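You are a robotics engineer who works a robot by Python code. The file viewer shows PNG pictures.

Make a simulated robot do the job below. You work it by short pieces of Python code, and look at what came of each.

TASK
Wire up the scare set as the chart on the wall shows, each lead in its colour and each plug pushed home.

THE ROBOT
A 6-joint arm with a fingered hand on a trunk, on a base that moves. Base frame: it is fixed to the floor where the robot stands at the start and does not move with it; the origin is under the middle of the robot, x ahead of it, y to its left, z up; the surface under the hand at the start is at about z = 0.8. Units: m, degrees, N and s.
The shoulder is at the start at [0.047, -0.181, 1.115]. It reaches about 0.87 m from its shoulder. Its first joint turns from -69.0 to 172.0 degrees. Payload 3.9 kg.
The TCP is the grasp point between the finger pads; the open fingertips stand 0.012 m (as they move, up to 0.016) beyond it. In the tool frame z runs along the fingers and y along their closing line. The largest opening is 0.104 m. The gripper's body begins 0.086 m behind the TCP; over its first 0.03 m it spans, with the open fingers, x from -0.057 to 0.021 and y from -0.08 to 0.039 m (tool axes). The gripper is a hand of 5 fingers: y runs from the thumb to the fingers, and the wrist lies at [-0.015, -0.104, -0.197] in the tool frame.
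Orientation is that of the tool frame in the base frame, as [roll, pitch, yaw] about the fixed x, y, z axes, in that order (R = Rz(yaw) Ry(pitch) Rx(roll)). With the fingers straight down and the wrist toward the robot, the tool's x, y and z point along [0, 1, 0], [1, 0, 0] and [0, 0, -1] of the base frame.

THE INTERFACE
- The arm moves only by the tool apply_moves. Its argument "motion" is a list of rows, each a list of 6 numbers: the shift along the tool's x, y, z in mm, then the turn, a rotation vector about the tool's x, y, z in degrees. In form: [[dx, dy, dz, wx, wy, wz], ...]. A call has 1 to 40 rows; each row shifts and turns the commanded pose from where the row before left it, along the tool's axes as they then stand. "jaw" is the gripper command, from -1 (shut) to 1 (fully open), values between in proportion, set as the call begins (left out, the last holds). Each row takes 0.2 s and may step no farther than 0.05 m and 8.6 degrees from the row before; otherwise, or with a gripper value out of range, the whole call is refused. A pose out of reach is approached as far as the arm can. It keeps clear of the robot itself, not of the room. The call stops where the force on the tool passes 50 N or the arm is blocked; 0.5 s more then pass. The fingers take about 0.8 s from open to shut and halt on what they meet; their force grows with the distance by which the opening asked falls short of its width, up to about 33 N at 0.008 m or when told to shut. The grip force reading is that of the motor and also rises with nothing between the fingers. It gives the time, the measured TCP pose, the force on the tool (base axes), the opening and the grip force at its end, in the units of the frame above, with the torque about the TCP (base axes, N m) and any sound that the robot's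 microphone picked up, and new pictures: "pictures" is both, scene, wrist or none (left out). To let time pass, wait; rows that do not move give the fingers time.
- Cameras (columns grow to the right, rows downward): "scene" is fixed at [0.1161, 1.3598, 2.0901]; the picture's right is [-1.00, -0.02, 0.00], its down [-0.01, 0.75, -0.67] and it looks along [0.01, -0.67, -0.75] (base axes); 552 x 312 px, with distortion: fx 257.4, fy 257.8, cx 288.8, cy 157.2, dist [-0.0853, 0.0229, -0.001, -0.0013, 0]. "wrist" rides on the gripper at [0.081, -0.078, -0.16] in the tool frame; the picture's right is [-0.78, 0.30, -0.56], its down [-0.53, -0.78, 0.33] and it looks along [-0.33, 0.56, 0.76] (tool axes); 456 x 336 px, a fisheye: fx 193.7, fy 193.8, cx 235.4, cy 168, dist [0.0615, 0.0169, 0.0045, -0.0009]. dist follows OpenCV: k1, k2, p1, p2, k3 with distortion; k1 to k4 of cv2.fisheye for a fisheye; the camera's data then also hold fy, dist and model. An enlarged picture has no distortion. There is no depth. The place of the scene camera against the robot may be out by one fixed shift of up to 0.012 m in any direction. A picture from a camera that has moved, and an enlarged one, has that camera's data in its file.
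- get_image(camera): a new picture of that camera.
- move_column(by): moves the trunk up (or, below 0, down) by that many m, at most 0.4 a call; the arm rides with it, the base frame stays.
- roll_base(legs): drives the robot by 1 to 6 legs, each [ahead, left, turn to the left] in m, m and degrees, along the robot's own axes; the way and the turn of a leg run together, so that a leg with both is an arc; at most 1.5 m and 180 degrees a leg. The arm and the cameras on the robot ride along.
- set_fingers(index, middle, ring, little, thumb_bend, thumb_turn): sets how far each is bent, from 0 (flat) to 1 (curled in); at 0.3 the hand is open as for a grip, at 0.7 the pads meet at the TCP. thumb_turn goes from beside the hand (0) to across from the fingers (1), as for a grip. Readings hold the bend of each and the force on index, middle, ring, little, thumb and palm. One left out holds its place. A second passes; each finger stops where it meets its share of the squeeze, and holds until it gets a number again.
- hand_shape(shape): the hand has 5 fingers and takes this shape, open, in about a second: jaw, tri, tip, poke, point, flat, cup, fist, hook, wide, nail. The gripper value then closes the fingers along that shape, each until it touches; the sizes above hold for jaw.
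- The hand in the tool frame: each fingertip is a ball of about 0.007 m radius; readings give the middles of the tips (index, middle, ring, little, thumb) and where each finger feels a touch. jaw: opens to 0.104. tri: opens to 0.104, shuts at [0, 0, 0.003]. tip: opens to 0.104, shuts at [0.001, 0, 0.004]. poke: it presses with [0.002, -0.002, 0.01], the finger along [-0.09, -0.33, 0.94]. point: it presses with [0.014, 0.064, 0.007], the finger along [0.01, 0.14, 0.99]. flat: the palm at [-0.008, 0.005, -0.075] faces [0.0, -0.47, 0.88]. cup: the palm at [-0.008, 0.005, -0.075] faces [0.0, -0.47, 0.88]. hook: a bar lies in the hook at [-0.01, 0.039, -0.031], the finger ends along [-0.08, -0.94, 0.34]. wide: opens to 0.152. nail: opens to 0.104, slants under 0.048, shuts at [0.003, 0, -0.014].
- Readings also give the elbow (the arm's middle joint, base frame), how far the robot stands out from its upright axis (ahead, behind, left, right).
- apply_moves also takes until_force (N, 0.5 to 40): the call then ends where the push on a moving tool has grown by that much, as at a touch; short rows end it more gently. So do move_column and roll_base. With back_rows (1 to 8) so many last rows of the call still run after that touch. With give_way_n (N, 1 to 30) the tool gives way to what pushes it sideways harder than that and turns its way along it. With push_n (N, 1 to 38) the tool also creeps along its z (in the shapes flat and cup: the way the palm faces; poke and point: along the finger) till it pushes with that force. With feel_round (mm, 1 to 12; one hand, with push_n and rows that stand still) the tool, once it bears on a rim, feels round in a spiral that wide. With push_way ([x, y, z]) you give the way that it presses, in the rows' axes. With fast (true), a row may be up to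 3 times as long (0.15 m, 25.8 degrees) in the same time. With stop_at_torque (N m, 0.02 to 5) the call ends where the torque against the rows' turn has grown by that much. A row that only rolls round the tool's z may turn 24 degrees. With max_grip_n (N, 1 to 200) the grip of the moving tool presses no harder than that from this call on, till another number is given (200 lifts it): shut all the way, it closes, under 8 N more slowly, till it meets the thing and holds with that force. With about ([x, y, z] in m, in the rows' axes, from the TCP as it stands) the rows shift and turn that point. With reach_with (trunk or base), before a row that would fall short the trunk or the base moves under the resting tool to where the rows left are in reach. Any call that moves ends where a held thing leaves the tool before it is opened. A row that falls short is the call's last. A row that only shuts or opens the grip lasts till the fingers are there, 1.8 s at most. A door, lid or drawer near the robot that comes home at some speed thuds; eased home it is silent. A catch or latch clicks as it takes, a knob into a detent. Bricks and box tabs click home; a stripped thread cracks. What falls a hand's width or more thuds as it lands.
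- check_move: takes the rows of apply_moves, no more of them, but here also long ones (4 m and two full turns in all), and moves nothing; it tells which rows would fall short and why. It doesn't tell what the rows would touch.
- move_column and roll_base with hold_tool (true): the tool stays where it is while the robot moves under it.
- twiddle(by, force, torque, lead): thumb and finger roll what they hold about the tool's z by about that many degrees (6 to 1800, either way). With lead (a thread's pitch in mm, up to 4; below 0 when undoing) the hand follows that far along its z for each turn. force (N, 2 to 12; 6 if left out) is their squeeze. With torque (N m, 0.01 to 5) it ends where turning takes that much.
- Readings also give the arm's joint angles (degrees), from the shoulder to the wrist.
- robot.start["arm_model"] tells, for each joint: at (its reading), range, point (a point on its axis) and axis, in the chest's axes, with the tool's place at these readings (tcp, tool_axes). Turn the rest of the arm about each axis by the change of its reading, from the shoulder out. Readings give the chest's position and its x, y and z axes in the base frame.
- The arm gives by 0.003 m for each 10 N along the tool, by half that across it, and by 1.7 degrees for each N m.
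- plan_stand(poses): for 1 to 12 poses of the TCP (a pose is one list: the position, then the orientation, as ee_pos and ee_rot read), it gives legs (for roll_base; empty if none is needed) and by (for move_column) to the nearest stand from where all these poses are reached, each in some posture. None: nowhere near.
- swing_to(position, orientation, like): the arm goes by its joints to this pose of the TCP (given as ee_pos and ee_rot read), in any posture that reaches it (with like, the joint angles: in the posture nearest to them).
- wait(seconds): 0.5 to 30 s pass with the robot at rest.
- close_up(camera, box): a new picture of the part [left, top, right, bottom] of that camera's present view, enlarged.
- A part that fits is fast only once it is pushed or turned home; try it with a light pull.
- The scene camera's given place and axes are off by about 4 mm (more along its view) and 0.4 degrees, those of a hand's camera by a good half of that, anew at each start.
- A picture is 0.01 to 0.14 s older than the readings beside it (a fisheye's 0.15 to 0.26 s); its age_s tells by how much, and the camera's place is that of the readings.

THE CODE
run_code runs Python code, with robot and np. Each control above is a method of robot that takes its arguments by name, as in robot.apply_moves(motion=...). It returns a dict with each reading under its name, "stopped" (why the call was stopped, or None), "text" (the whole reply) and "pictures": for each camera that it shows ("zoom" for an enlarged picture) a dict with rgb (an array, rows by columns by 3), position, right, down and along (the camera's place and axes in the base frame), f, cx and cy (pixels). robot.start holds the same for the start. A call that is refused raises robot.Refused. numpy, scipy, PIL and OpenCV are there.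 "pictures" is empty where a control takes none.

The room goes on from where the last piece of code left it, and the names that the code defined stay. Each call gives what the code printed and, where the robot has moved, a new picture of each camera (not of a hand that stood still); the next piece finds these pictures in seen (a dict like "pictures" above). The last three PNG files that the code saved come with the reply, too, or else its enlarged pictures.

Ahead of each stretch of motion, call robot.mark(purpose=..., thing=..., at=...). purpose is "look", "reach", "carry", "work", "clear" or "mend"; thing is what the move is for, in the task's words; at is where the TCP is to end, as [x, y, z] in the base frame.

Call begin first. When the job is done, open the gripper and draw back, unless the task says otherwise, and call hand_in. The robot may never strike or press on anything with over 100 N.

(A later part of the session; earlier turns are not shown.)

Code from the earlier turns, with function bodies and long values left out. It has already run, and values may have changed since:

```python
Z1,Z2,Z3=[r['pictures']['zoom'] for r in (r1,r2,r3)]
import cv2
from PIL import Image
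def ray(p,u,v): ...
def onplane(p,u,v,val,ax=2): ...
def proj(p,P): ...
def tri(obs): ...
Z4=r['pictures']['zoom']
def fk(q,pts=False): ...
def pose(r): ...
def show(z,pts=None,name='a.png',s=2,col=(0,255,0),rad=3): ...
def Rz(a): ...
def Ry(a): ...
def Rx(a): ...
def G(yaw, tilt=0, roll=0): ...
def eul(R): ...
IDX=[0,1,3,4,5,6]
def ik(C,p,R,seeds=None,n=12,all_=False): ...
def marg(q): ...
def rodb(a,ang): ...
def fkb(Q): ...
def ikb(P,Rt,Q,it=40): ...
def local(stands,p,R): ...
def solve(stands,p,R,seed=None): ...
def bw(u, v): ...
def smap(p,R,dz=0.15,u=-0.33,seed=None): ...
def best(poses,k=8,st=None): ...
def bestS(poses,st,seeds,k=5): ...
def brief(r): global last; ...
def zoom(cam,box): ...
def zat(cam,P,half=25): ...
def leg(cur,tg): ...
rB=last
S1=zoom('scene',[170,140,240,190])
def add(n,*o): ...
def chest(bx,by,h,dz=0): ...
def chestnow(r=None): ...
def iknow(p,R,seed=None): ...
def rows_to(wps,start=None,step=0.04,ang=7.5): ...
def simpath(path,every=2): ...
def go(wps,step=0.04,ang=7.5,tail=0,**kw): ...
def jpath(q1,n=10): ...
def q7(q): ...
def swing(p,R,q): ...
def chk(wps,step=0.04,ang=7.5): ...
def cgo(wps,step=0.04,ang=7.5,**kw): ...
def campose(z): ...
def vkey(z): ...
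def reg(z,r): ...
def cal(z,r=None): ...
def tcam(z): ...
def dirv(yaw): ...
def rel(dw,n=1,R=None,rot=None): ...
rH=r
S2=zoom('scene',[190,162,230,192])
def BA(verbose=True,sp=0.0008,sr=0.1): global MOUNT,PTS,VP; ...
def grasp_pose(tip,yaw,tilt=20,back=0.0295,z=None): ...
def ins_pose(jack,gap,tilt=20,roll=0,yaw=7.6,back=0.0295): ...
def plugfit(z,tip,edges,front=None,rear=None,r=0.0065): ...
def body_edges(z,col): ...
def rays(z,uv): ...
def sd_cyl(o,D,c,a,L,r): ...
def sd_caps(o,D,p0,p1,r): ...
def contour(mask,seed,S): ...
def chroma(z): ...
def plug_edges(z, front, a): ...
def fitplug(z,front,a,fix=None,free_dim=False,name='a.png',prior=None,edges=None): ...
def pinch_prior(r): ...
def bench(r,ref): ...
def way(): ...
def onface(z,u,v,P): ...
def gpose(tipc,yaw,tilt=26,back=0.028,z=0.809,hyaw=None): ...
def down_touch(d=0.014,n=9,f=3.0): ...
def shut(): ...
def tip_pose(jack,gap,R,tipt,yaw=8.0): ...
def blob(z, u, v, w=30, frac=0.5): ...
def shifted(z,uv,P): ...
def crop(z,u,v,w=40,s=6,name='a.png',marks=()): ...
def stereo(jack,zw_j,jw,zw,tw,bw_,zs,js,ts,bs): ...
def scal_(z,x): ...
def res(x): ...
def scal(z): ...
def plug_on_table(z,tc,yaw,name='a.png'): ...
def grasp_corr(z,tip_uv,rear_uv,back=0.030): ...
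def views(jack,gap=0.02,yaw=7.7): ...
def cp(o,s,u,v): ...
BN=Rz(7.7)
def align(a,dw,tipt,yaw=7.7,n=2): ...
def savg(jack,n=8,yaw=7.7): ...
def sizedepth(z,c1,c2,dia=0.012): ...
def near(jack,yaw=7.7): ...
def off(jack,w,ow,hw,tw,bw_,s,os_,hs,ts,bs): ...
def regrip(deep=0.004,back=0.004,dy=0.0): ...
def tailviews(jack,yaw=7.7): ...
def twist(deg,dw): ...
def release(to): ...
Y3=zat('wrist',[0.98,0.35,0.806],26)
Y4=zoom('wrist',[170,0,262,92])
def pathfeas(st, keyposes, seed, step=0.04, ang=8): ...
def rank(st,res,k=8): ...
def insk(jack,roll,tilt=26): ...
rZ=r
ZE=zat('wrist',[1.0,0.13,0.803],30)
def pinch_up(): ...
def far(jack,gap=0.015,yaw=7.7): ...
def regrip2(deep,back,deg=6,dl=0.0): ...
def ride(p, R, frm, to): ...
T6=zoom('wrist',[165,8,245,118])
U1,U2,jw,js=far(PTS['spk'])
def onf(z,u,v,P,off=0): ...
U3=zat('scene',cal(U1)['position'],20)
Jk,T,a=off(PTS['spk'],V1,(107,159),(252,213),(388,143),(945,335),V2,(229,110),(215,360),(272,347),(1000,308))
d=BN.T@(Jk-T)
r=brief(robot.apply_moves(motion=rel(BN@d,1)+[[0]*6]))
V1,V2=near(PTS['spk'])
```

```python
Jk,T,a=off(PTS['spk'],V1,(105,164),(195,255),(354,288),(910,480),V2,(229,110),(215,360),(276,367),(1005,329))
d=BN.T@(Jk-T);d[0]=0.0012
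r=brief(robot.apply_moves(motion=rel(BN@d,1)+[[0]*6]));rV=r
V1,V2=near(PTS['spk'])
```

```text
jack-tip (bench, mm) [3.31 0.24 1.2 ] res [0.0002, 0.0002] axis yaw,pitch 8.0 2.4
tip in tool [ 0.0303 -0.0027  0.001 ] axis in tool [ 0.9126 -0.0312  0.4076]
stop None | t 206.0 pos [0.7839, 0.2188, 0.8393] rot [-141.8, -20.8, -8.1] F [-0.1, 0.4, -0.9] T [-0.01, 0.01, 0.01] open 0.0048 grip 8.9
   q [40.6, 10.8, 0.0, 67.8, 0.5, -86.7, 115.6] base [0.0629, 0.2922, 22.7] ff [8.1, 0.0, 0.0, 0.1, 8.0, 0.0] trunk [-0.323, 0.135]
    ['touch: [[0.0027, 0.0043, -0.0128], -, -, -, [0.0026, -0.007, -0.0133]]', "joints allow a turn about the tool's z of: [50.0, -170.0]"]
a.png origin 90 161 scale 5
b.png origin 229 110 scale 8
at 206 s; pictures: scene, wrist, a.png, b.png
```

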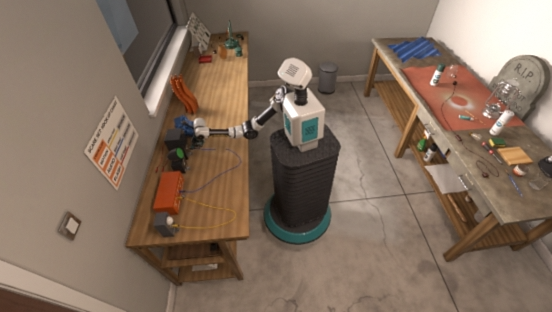

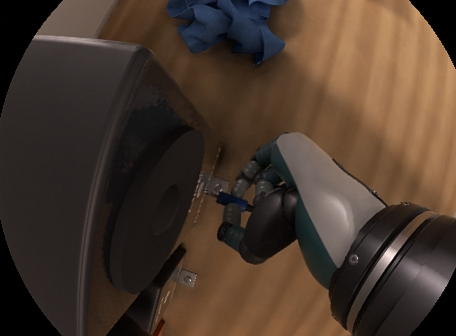

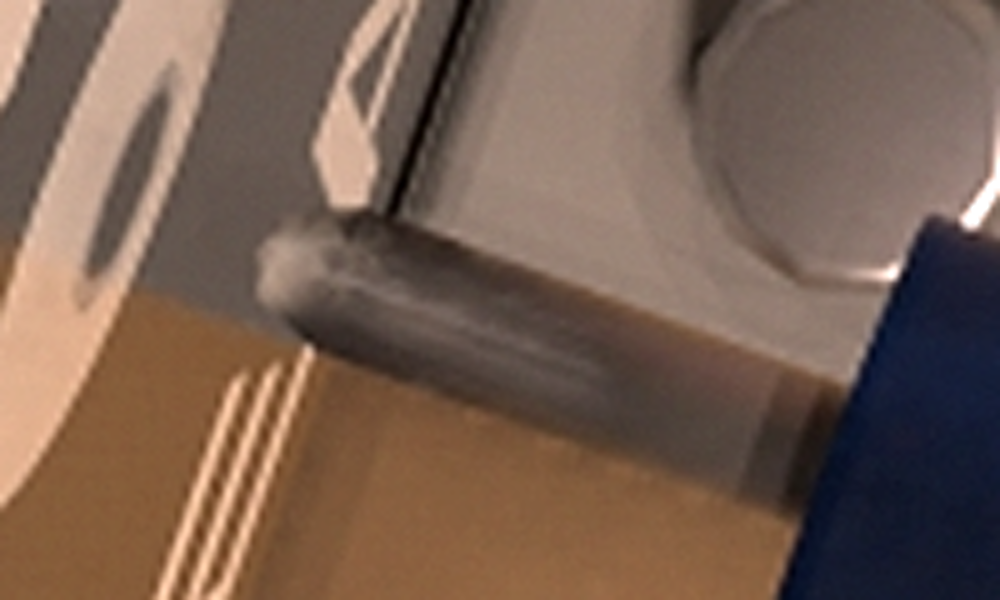

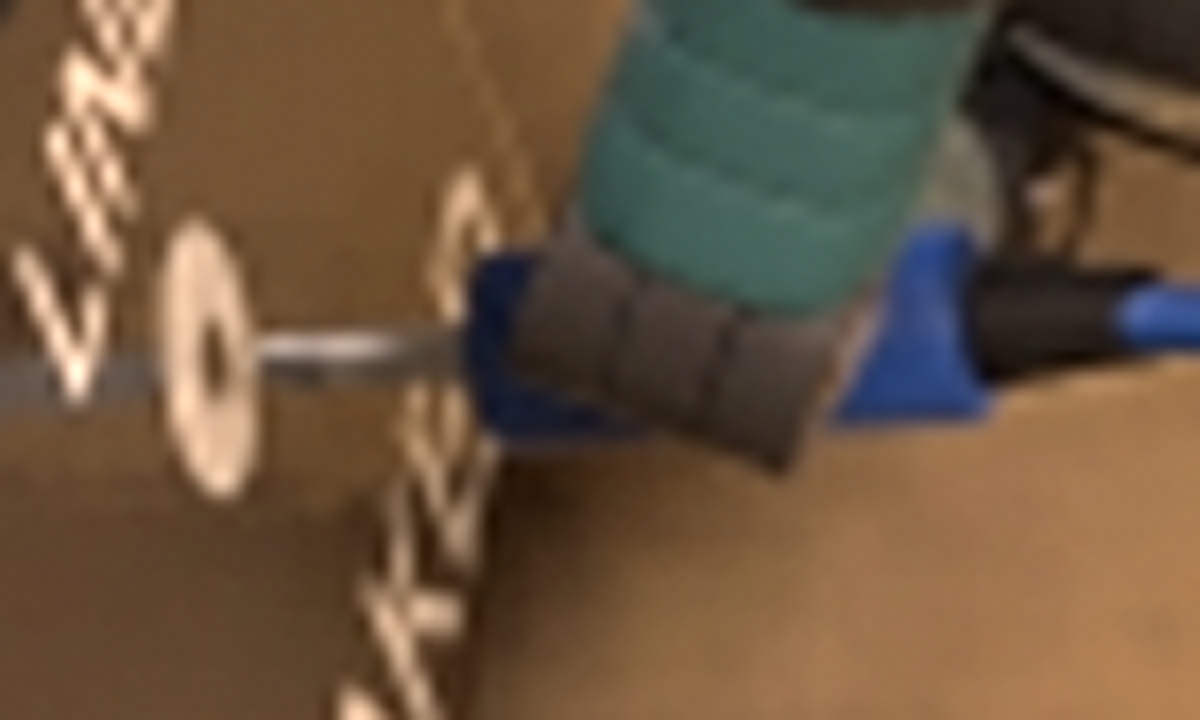

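```python
robot.mark(purpose='work',thing='blue plug into SPEAKER jack',at=(np.array(last['ee_pos'])+BN@[0.017,0,0]).tolist())
r=brief(robot.apply_moves(motion=rel(BN@[0.0008,-0.0005,0.0],1)+rel(BN@[0.0045,0,0],3)+rel(BN@[0.009,0,0.001],6),until_force=7));print(bench(r,rV),r['fingertips'])
V8,V9=tailviews(PTS['spk'])
```

```text
stop None | t 208.4 pos [0.7986, 0.2197, 0.839] rot [-142.0, -20.7, -8.1] F [-6.0, -0.1, -0.5] T [0.02, -0.08, -0.01] open 0.005 grip 19.7
   q [43.8, 10.8, 0.0, 62.2, 0.3, -84.4, 115.0] base [0.0628, 0.2922, 22.7] ff [17.6, 0.1, 0.1, 0.0, 17.5, 0.1] trunk [-0.323, 0.135]
    ['touch: [[0.0026, 0.0039, -0.011], -, -, -, [0.0023, -0.007, -0.0118]]', "joints allow a turn about the tool's z of: [40.0, -160.0]"]
(array([14.7, -1.1, -0.3]), array([-6. ,  0.7, -0.5])) [[0.0032, 0.0081, -0.0124], [-0.0088, -0.0023, -0.0586], [-0.0253, -0.0039, -0.0654], [-0.0369, -0.0064, -0.0698], [0.0017, -0.0115, -0.0158]]
b.png origin 211 97 scale 7
at 208 s; pictures: scene, wrist, a.png, b.png
```

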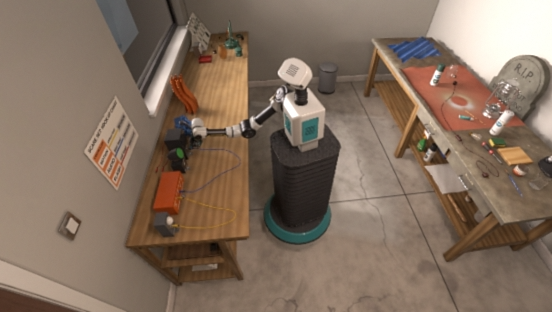

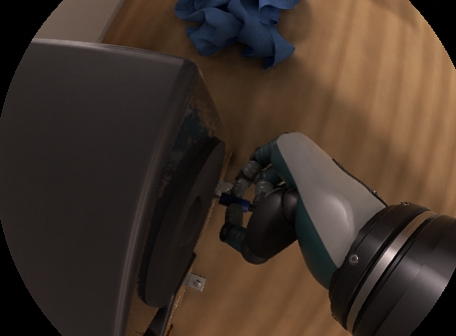

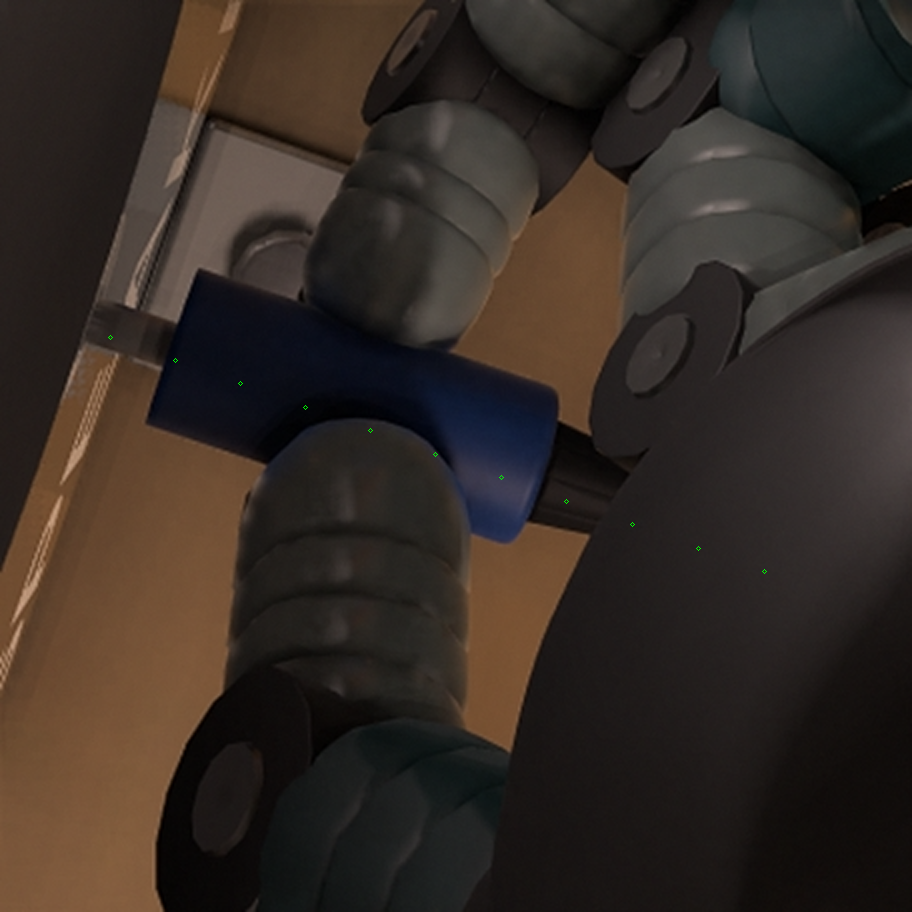

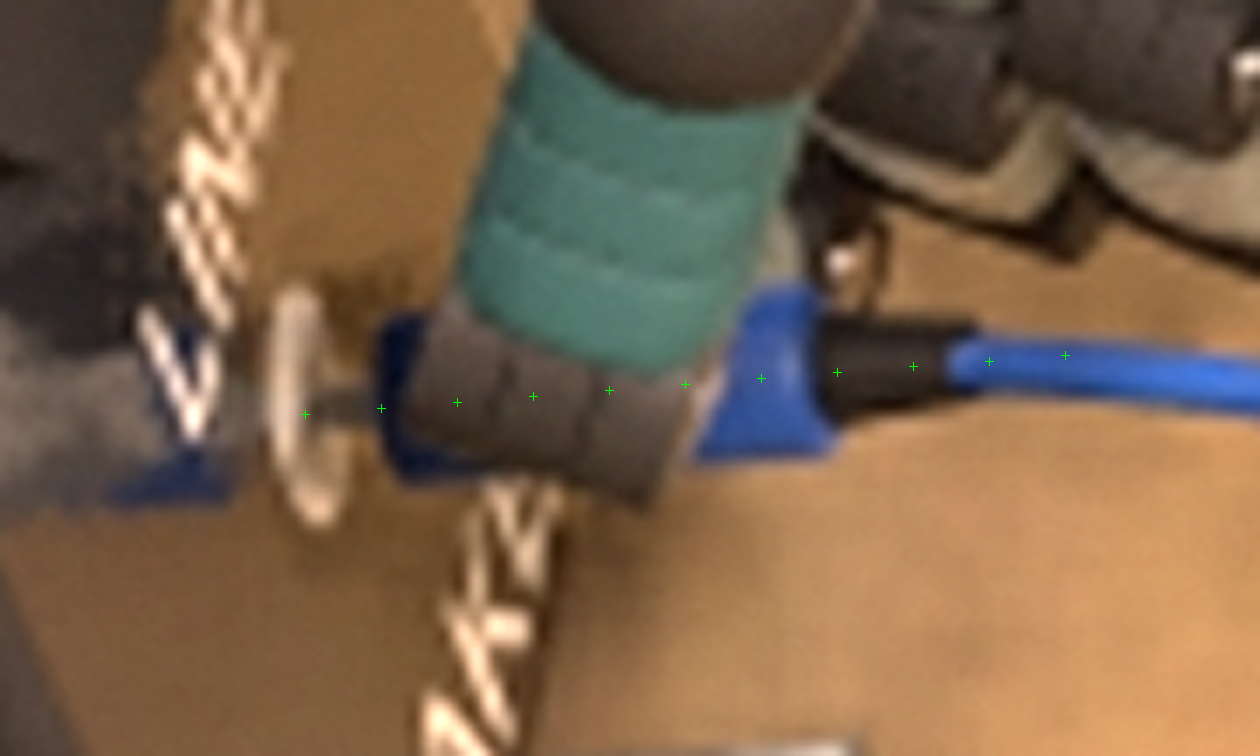

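```python
r=regrip2(0.0025,0.004,deg=5,dl=0.0007);rR=r
V8,V9=tailviews(PTS['spk'])
```

```text
stop None | t 209.3 pos [0.7991, 0.2192, 0.8401] rot [-141.9, -20.8, -8.3] F [-0.8, -0.7, 0.4] T [-0.03, 0.01, 0.0] open 0.0165 grip 0.1
   q [43.6, 10.9, 0.0, 62.8, 0.4, -84.6, 115.0] base [0.063, 0.2922, 22.7] ff [0.0, 0.0, 0.1, 0.0, 0.1, 0.0] trunk [-0.323, 0.135]
    ["joints allow a turn about the tool's z of: [40.0, -160.0]"]
stop None | t 210.3 pos [0.7919, 0.2197, 0.8393] rot [-143.3, -18.0, -11.8] F [-0.2, -0.2, -0.4] T [-0.03, 0.01, -0.01] open 0.0173 grip 0.1
   q [45.1, 9.8, 0.0, 60.8, -1.7, -87.6, 118.9] base [0.0628, 0.2922, 22.7] ff [0.1, 0.0, 0.0, 0.0, 0.0, 0.1] trunk [-0.323, 0.135]
    ["joints allow a turn about the tool's z of: [40.0, -170.0]"]
stop None | t 211.8 pos [0.7931, 0.2205, 0.838] rot [-143.2, -17.9, -11.7] F [-0.8, 0.8, -0.2] T [-0.01, -0.05, -0.03] open 0.0048 grip 33.2
   q [45.2, 9.7, 0.0, 60.6, -1.7, -87.5, 118.8] base [0.0629, 0.2922, 22.7] ff [27.2, 0.0, 0.0, 0.0, 26.8, 0.0] trunk [-0.323, 0.135]
    ['mean force: [-0.39, 0.17, 0.05]', 'touch: [[0.003, 0.0057, -0.0133], -, -, -, [0.004, -0.007, -0.0125]]', "joints allow a turn about the tool's z of: [40.0, -170.0]"]
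[[0.0041, 0.0096, -0.0138], [-0.0086, -0.0039, -0.0564], [-0.0256, -0.0072, -0.0618], [-0.0365, -0.0066, -0.0677], [0.0019, -0.0109, -0.0151]]
b.png origin 211 97 scale 7
at 212 s; pictures: scene, wrist, a.png, b.png
```

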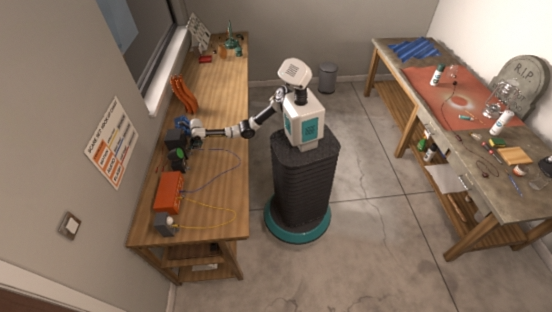

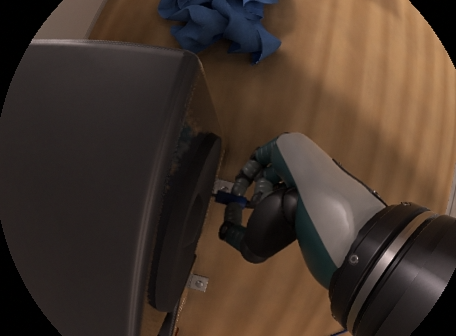

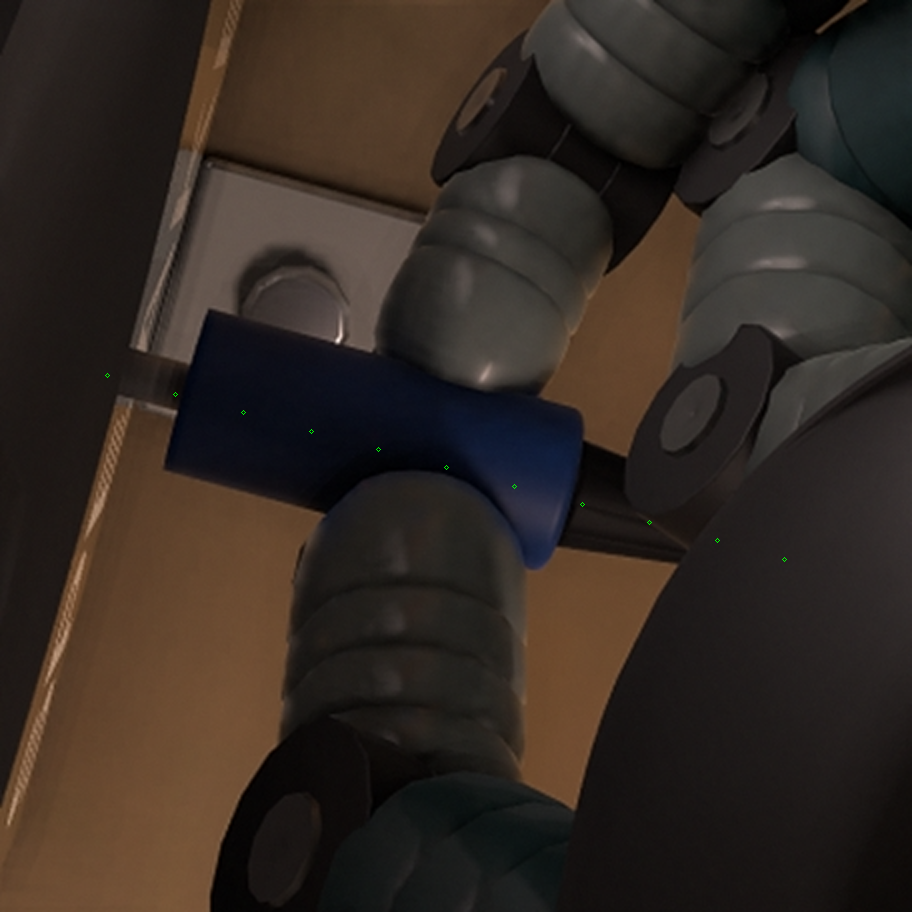

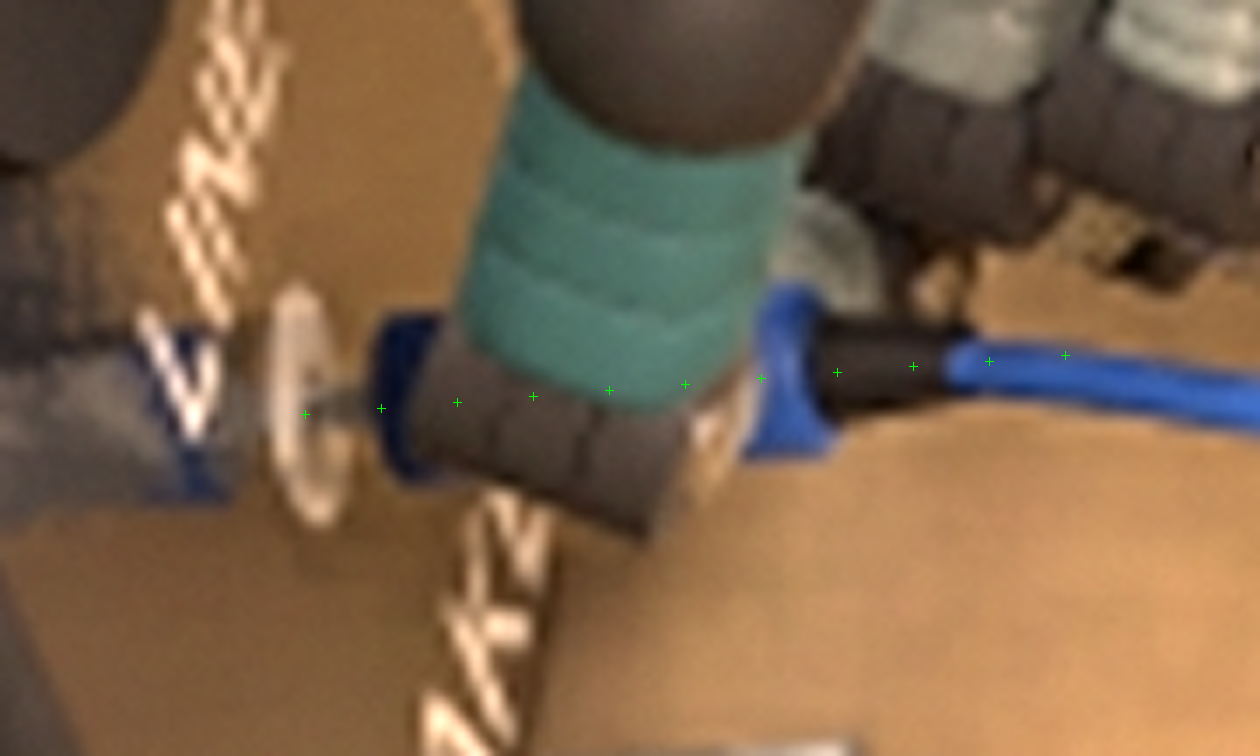

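```python
r=brief(robot.apply_moves(motion=rel(BN@[0.015,0.0025,0.0003],9),until_force=26));print(bench(r,rR),r['fingertips'])
V8,V9=tailviews(PTS['spk'])
```

```text
stop None | t 213.9 pos [0.7996, 0.2212, 0.8378] rot [-143.3, -17.7, -11.9] F [-13.4, -2.8, -0.1] T [0.02, -0.12, -0.13] open 0.0048 grip 32.7
   q [47.8, 9.5, 0.0, 55.5, -2.2, -85.4, 118.8] base [0.0629, 0.2922, 22.7] ff [30.1, 0.2, 0.1, 0.1, 31.2, 0.0] trunk [-0.323, 0.135]
    ['touch: [[0.0028, 0.0049, -0.0142], -, -, -, [0.001, -0.0065, -0.0125]]', "joints allow a turn about the tool's z of: [30.0, -160.0]", 'heard: snap']
(array([ 6.5, -0.2, -0.2]), array([-13.7,  -1. ,  -0.1])) [[0.0041, 0.0096, -0.0138], [-0.0093, -0.0022, -0.0597], [-0.0252, -0.0037, -0.0663], [-0.0363, -0.0059, -0.0701], [0.0011, -0.0106, -0.0153]]
b.png origin 211 97 scale 7
at 214 s; pictures: scene, wrist, a.png, b.png
```

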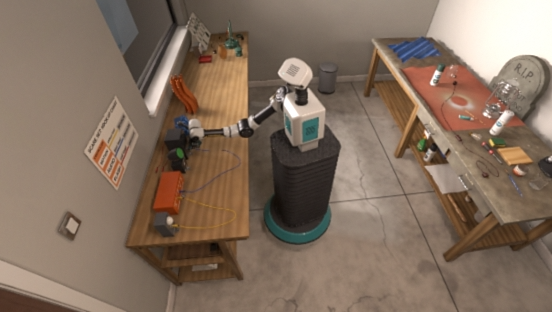

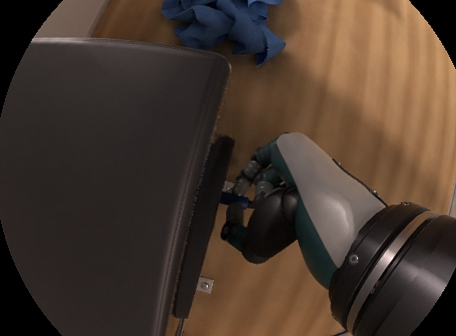

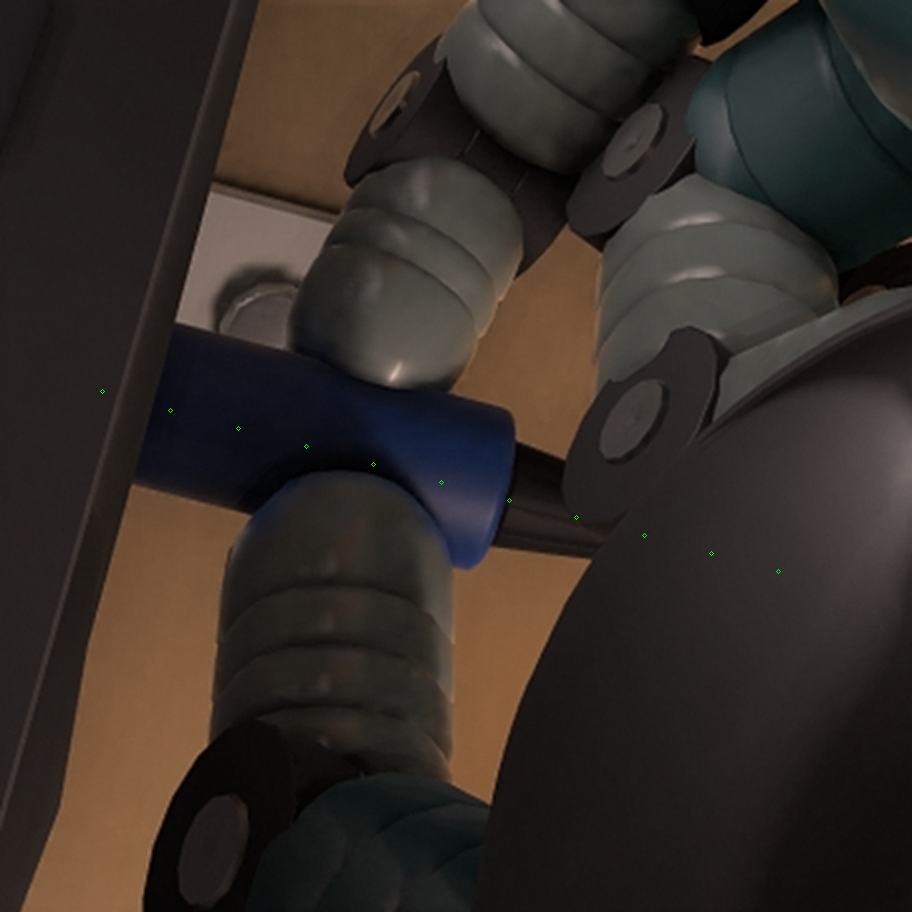

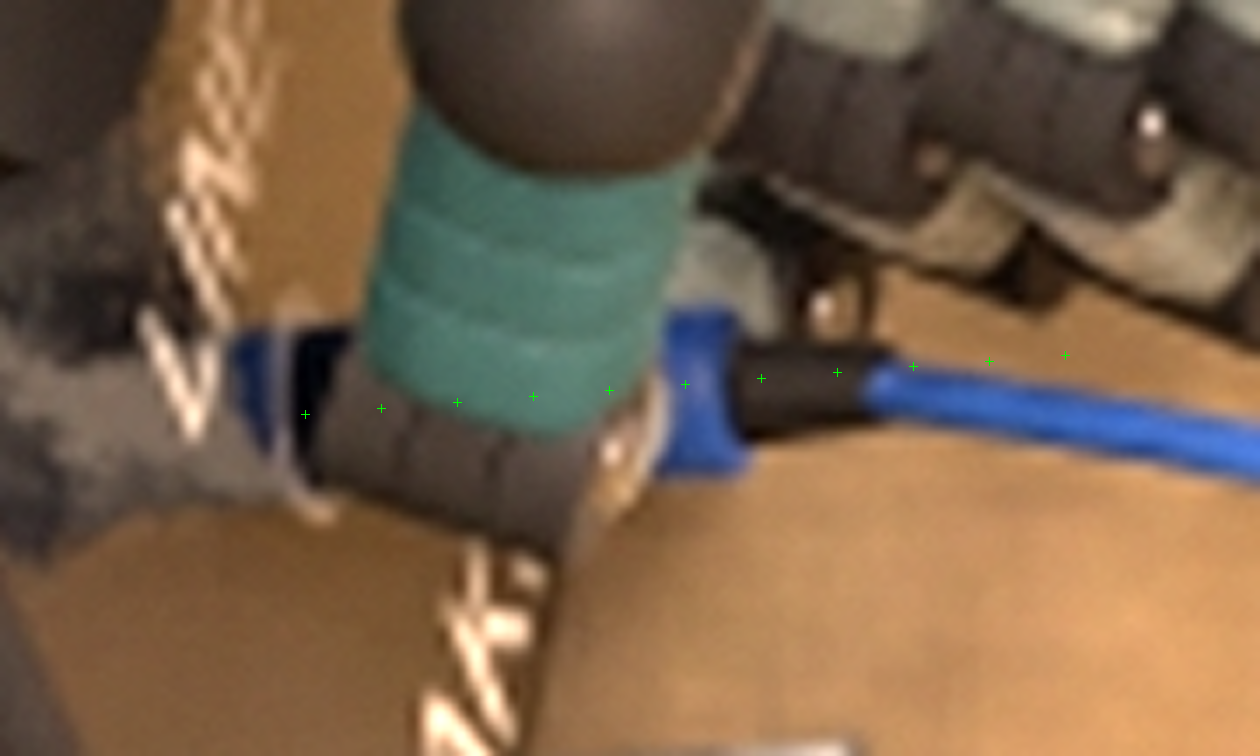

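```python
robot.mark(purpose='work',thing='blue plug in SPEAKER jack, light pull',at=(np.array(last['ee_pos'])+BN@[-0.004,0,0]).tolist())
r=brief(robot.apply_moves(motion=rel(BN@[-0.0108,-0.002,0],4)+[[0]*6]*2));print(bench(r,rR),r['fingertips'])
V9=zat('scene',PTS['spk']+[0,-0.012,0.01],12);R1=zat('scene',[0.95,0.30,0.84],32)
```

```text
stop None | t 215.2 pos [0.7984, 0.2222, 0.8394] rot [-143.2, -18.1, -11.6] F [5.4, 2.1, -0.7] T [-0.01, 0.02, 0.07] open 0.0034 grip 32.9
   q [46.1, 9.7, 0.0, 59.0, -1.8, -86.8, 118.6] base [0.0631, 0.2883, 22.8] ff [28.8, 0.1, 0.0, 0.1, 30.6, 0.0] trunk [-0.323, 0.135]
    ['mean force: [4.19, 1.97, -0.26]', 'touch: [[0.0031, 0.0052, -0.0128], -, -, -, [0.0038, -0.0075, -0.0131]]', "joints allow a turn about the tool's z of: [40.0, -170.0]"]
(array([5.5, 1. , 1.4]), array([ 5.6,  1.4, -0.7])) [[0.0041, 0.0096, -0.0138], [-0.0093, -0.0022, -0.0597], [-0.0252, -0.0037, -0.0663], [-0.0363, -0.0059, -0.0701], [0.0036, -0.0109, -0.0145]]
at 215 s; pictures: scene, wrist, 648_zoom.png, 650_zoom.png
```

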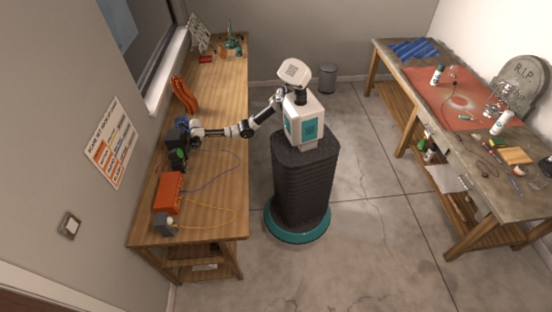

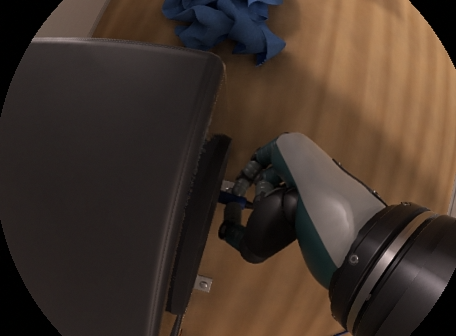

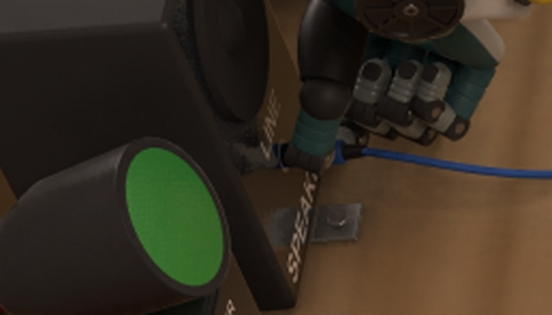

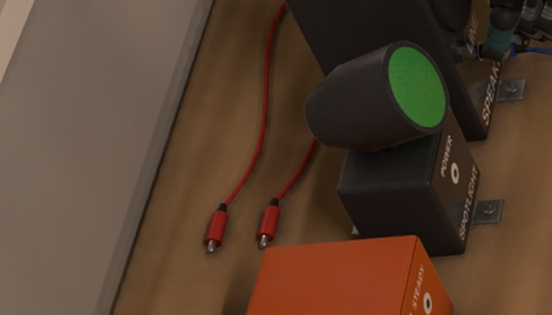

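```python
O=np.array([0.7976,0.3461,0.8])
def tb(P): return (BN.T@(np.array(P)-O)).round(4)
def fb(P): return BN@np.array(P)+O
S=scal(R1);Yc=cal(Y4);Y3c=cal(Y3);T6c=cal(T6)
for n,obs in [('r1 tip',[(S,210.5,251),(Y3c,152,326)]),('r1 tail',[(S,224,205),(Y3c,219,241)]),('r2 tip',[(S,262,246),(Y3c,253,364)]),('r2 tail',[(S,275.5,200),(Y3c,317,277)]),
   ('spot top back left',[(S,337,191),(Yc,97,268),(Y3c,388,262)]),('spot top front left',[(S,431,184),(Yc,236,327),(T6c,152,254)]),
   ('lens centre',[(S,418,87),(Yc,284,98),(T6c,213,139)]),('ctl back right top',[(S,264,247),(Y3c,139,332)]),('ctl front right top',[(S,416,236),(Yc,182,403),(T6c,63,222)]),
   ('spk back left top',[(scal(Z1),208,110),(scal(U3),-20,250)])]:
    X,e=tri(obs);print(n,X,tb(X),e)
for n,uv in [('wall',(110,310)),('wall',(212,5))]: print(n,tb(onplane(S,*uv,0.8)))
for uv in [(208,110),(223,49),(302,45),(288,103)]: print('spk top',tb(onplane(scal(Z1),*uv,0.99)))
print('red loop',tb(onplane(cal(ZE,rZ),285,203,0.802)))
for uv in [(150,292),(186,247),(219,268),(180,322)]: print(tb(onplane(Y3c,*uv,0.806)))
```

```text
r1 tip [0.9865 0.3921 0.8065] [0.1934 0.0203 0.0065] [0.0003, 0.0003]
r1 tail [0.9901 0.3499 0.8107] [ 0.1912 -0.022   0.0107] [0.0003, 0.0003]
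r2 tip [0.9506 0.3839 0.8037] [0.1566 0.017  0.0037] [0.0001, 0.0001]
r2 tail [0.9518 0.3435 0.8106] [ 0.1524 -0.0232  0.0106] [0.0001, 0.0001]
spot top back left [0.8587 0.3958 0.8881] [0.0672 0.0411 0.0881] [0.0005, 0.0006, 0.0001]
spot top front left [0.7934 0.3863 0.8869] [0.0012 0.0404 0.0869] [0.0013, 0.0005, 0.0015]
lens centre [0.7958 0.3467 0.9496] [-0.0018  0.0008  0.1496] [0.0015, 0.0013, 0.0016]
ctl back right top [0.8936 0.4508 0.8881] [0.1091 0.0909 0.0881] [0.0007, 0.0007]
ctl front right top [0.7864 0.4373 0.8899] [0.0011 0.0919 0.0899] [0.001, 0.0011, 0.0001]
spk back left top [0.1167 1.3751 2.0873] [-0.5369  1.1109  1.2873] [0.0, 0.0]
wall [0.2594 0.0645 0.    ]
wall [ 0.2588 -0.2625  0.    ]
spk top [ 0.0948 -0.0753  0.19  ]
spk top [ 0.099  -0.1834  0.19  ]
spk top [ 0.0035 -0.1802  0.19  ]
spk top [ 0.0031 -0.0771  0.19  ]
red loop [ 0.1737 -0.2743  0.002 ]
[0.2033 0.0068 0.006 ]
[ 0.2045 -0.018   0.006 ]
[ 0.1889 -0.0147  0.006 ]
[0.1865 0.014  0.006 ]
at 215 s; pictures: none, as the robot has not moved
```

```python
D6=np.array([0,0.602,0.7986]);W6t=np.array([-0.015,-0.104,-0.197])
def chain(a,b,r0,r1,n): return [(*(np.array(a)+(np.array(b)-np.array(a))*t),r0+(r1-r0)*t) for t in np.linspace(0,1,n)]
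HS=[]
HS+=chain([0.002,0.018,-0.0145],[0.002,0.032,-0.0225],0.007,0.008,3)+chain([0.002,0.032,-0.0225],[0.004,0.045,-0.042],0.008,0.009,3)+chain([0.004,0.045,-0.042],[0.01,0.028,-0.08],0.009,0.011,4)
HS+=chain([0.002,-0.019,-0.015],[0.002,-0.042,-0.0265],0.008,0.0095,3)+chain([0.002,-0.042,-0.0265],[0.002,-0.04,-0.058],0.0095,0.012,3)+chain([0.002,-0.04,-0.066],[0.002,-0.035,-0.1],0.016,0.018,3)
for x,dz in((-0.009,0),(-0.026,-0.006),(-0.041,-0.014)):
    HS+=chain([x,0.005,-0.031+dz],[x,0.028,-0.036+dz],0.008,0.009,3)+chain([x,0.028,-0.036+dz],[x-0.004,0.026,-0.08],0.009,0.011,4)
for x in(0.008,-0.017,-0.042): HS+=chain([x,0.02,-0.084],[-0.015+(x+0.017)*0.7,-0.04,-0.125],0.016,0.021,4)
HS+=chain(W6t+D6*0.075,W6t+D6*0.045,0.032,0.036,3)+chain(W6t+D6*0.012,W6t-D6*0.02,0.047,0.047,3)
HS+=chain([0.086,-0.086,-0.171],[0.02,-0.075,-0.155],0.021,0.01,1)+chain([0.075,-0.083,-0.168],[0.015,-0.075,-0.155],0.009,0.009,5)
HS=np.array(HS)
def arm_spheres(Q,Cs):
    p,R,Ps,As=fkb(Q)
    w6=Ps[:,4];a5=As[:,4];a4=As[:,3];w5=w6+0.06*a5*np.sign(np.einsum('ni,ni->n',Ps[:,3]+0.208*a4-w6,a5))[:,None]
    n5=(w5-w6)/0.06;el=Ps[:,2];sh=Ps[:,1]
    pts=[w5,w5+0.02*n5,w6-0.015*n5,w5-0.04*a4,w5-0.08*a4,w5-0.12*a4,w5-0.16*a4,w5-0.2*a4,w5-0.24*a4,el]+[el+(sh-el)*t for t in(0.2,0.4,0.6)]
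    rad=np.array([0.047,0.04,0.042,0.04,0.035,0.035,0.04,0.045,0.045,0.055,0.05,0.05,0.05])
    P=np.stack(pts,1);return np.einsum('nij,nkj->nki',Cs[:,:3,:3],P)+Cs[:,None,:3,3],rad
def overlay(z,r,name):
    p,R=pose(r);P=HS[:,:3]@R.T+p;A,ra=arm_spheres(np.array(r['joint angles'])[IDX][None],chestnow(r)[None])
    P=np.r_[P,A[0]];rr=np.r_[HS[:,3],ra];z=scal(z);im=cv2.resize(np.asarray(z['rgb']).astype(np.uint8),None,fx=2,fy=2,interpolation=cv2.INTER_CUBIC)
    for X,q,(u,v) in zip(P,rr,proj(z,P)):
        cv2.circle(im,(int(2*u),int(2*v)),int(2*z['f']*q/((X-z['position'])@z['along'])),(0,255,0),1)
    Image.fromarray(im).save(name)
S5=zat('scene',[0.68,0.22,0.96],45)
overlay(S5,last,'a.png');overlay(S1,rB,'b.png');overlay(S2,rH,'c.png')
```

```text
at 215 s; pictures: a.png, b.png, c.png
```

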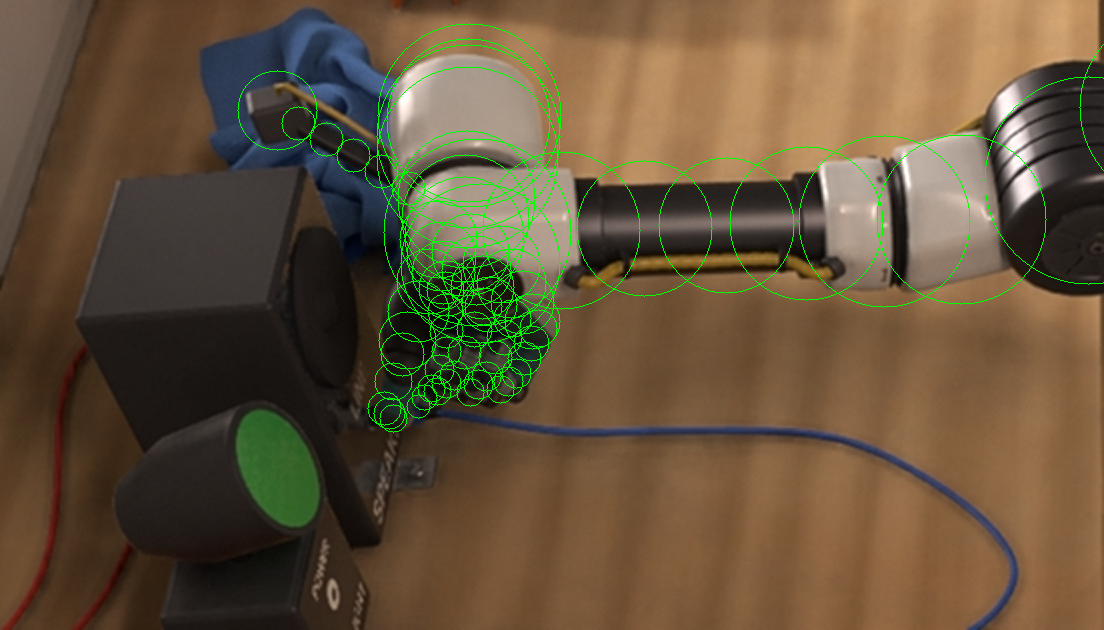

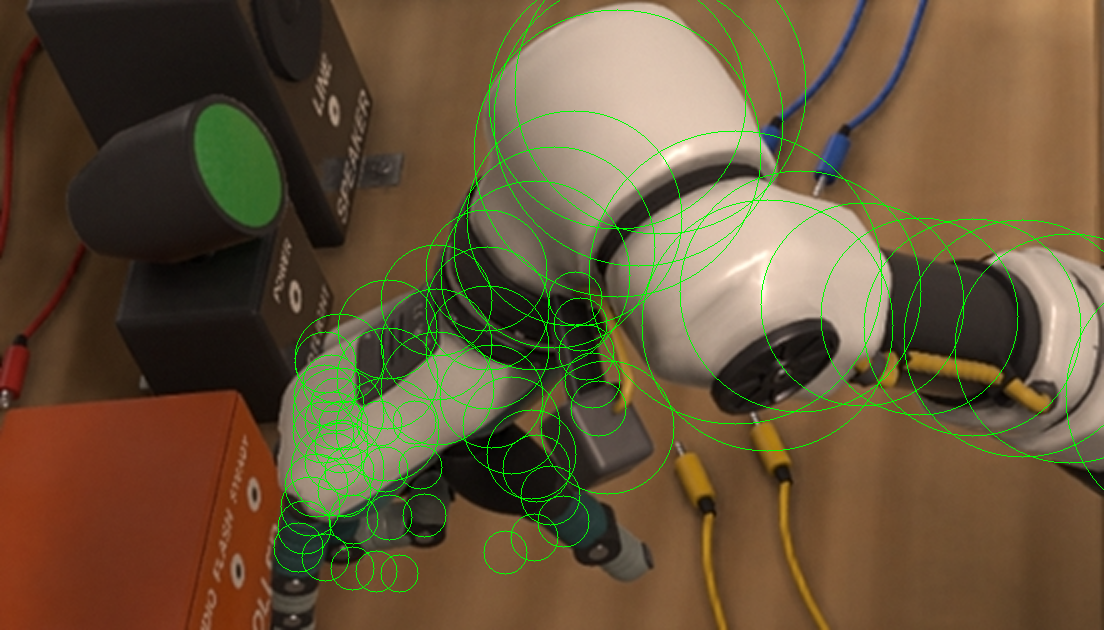

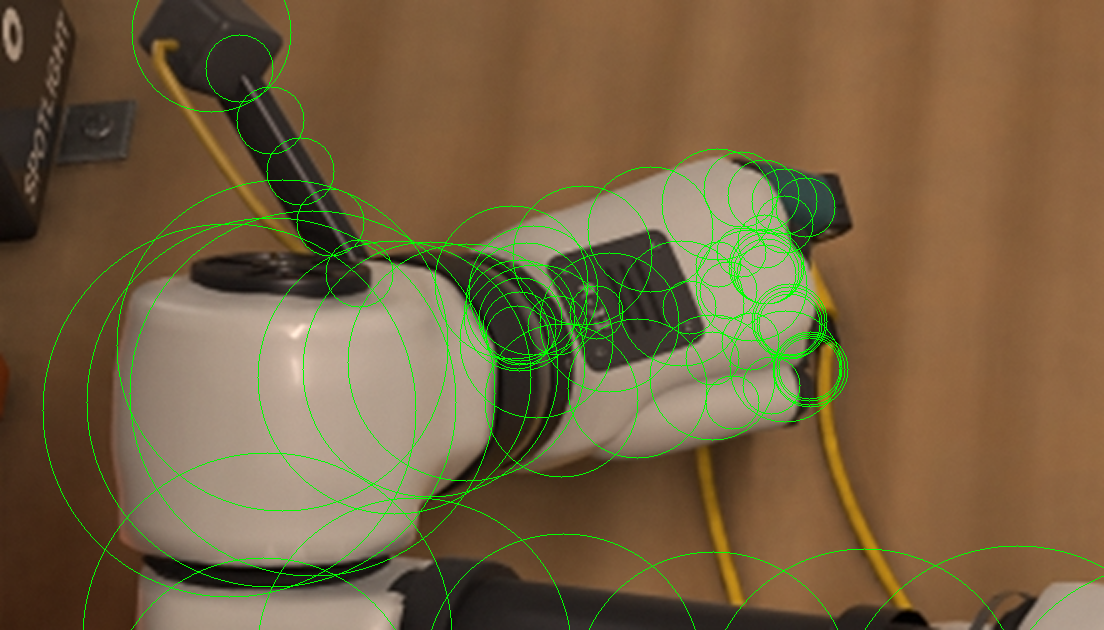

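```python
def headpts(c,el,L,r0,r1):
    a=np.array([np.cos(np.radians(el)),0,-np.sin(np.radians(el))]);e1=np.array([0,1.,0]);e2=np.cross(a,e1);t=np.linspace(0,2*np.pi,40)
    return np.concatenate([np.array(c)+a*L*s+(r0+(r1-r0)*s**1.6)*(np.cos(t)[:,None]*e1+np.sin(t)[:,None]*e2) for s in(0,0.33,0.66,1)])
def boxpts(lo,hi):
    P=[]
    for i in range(3):
        for a in(0,1):
            for b in(0,1):
                for t in np.linspace(0,1,12):
                    q=[0,0,0];q[i]=lo[i]+t*(hi[i]-lo[i]);j,k=[m for m in range(3) if m!=i];q[j]=(lo[j],hi[j])[a];q[k]=(lo[k],hi[k])[b];P.append(q)
    return np.array(P)
BOX=dict(spot=([0,-0.041,0],[0.069,0.041,0.089]),spk=([0,-0.185,0],[0.099,-0.074,0.191]),ctl=([0,0.090,0],[0.111,0.341,0.09]),sens=([0,0.40,0],[0.075,0.472,0.138]))
HP=headpts([0.0,0,0.148],15,0.085,0.042,0.028)
P=np.concatenate([HP]+[boxpts(*b) for b in BOX.values()])@BN.T+O
def shw(z,P,name,s=2):
    im=cv2.resize(np.asarray(z['rgb']).astype(np.uint8),None,fx=s,fy=s,interpolation=cv2.INTER_CUBIC)
    ok=(P-z['position'])@z['along']>0.03
    for u,v in proj(z,P[ok]):
        if abs(u)<3000 and abs(v)<3000: cv2.circle(im,(int(s*u),int(s*v)),1,(0,255,255),-1)
    Image.fromarray(im).save(name)
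shw(S,P,'a.png');shw(Yc,P,'b.png');shw(T6c,P,'c.png')
```

```text
at 215 s; pictures: a.png, b.png, c.png
```

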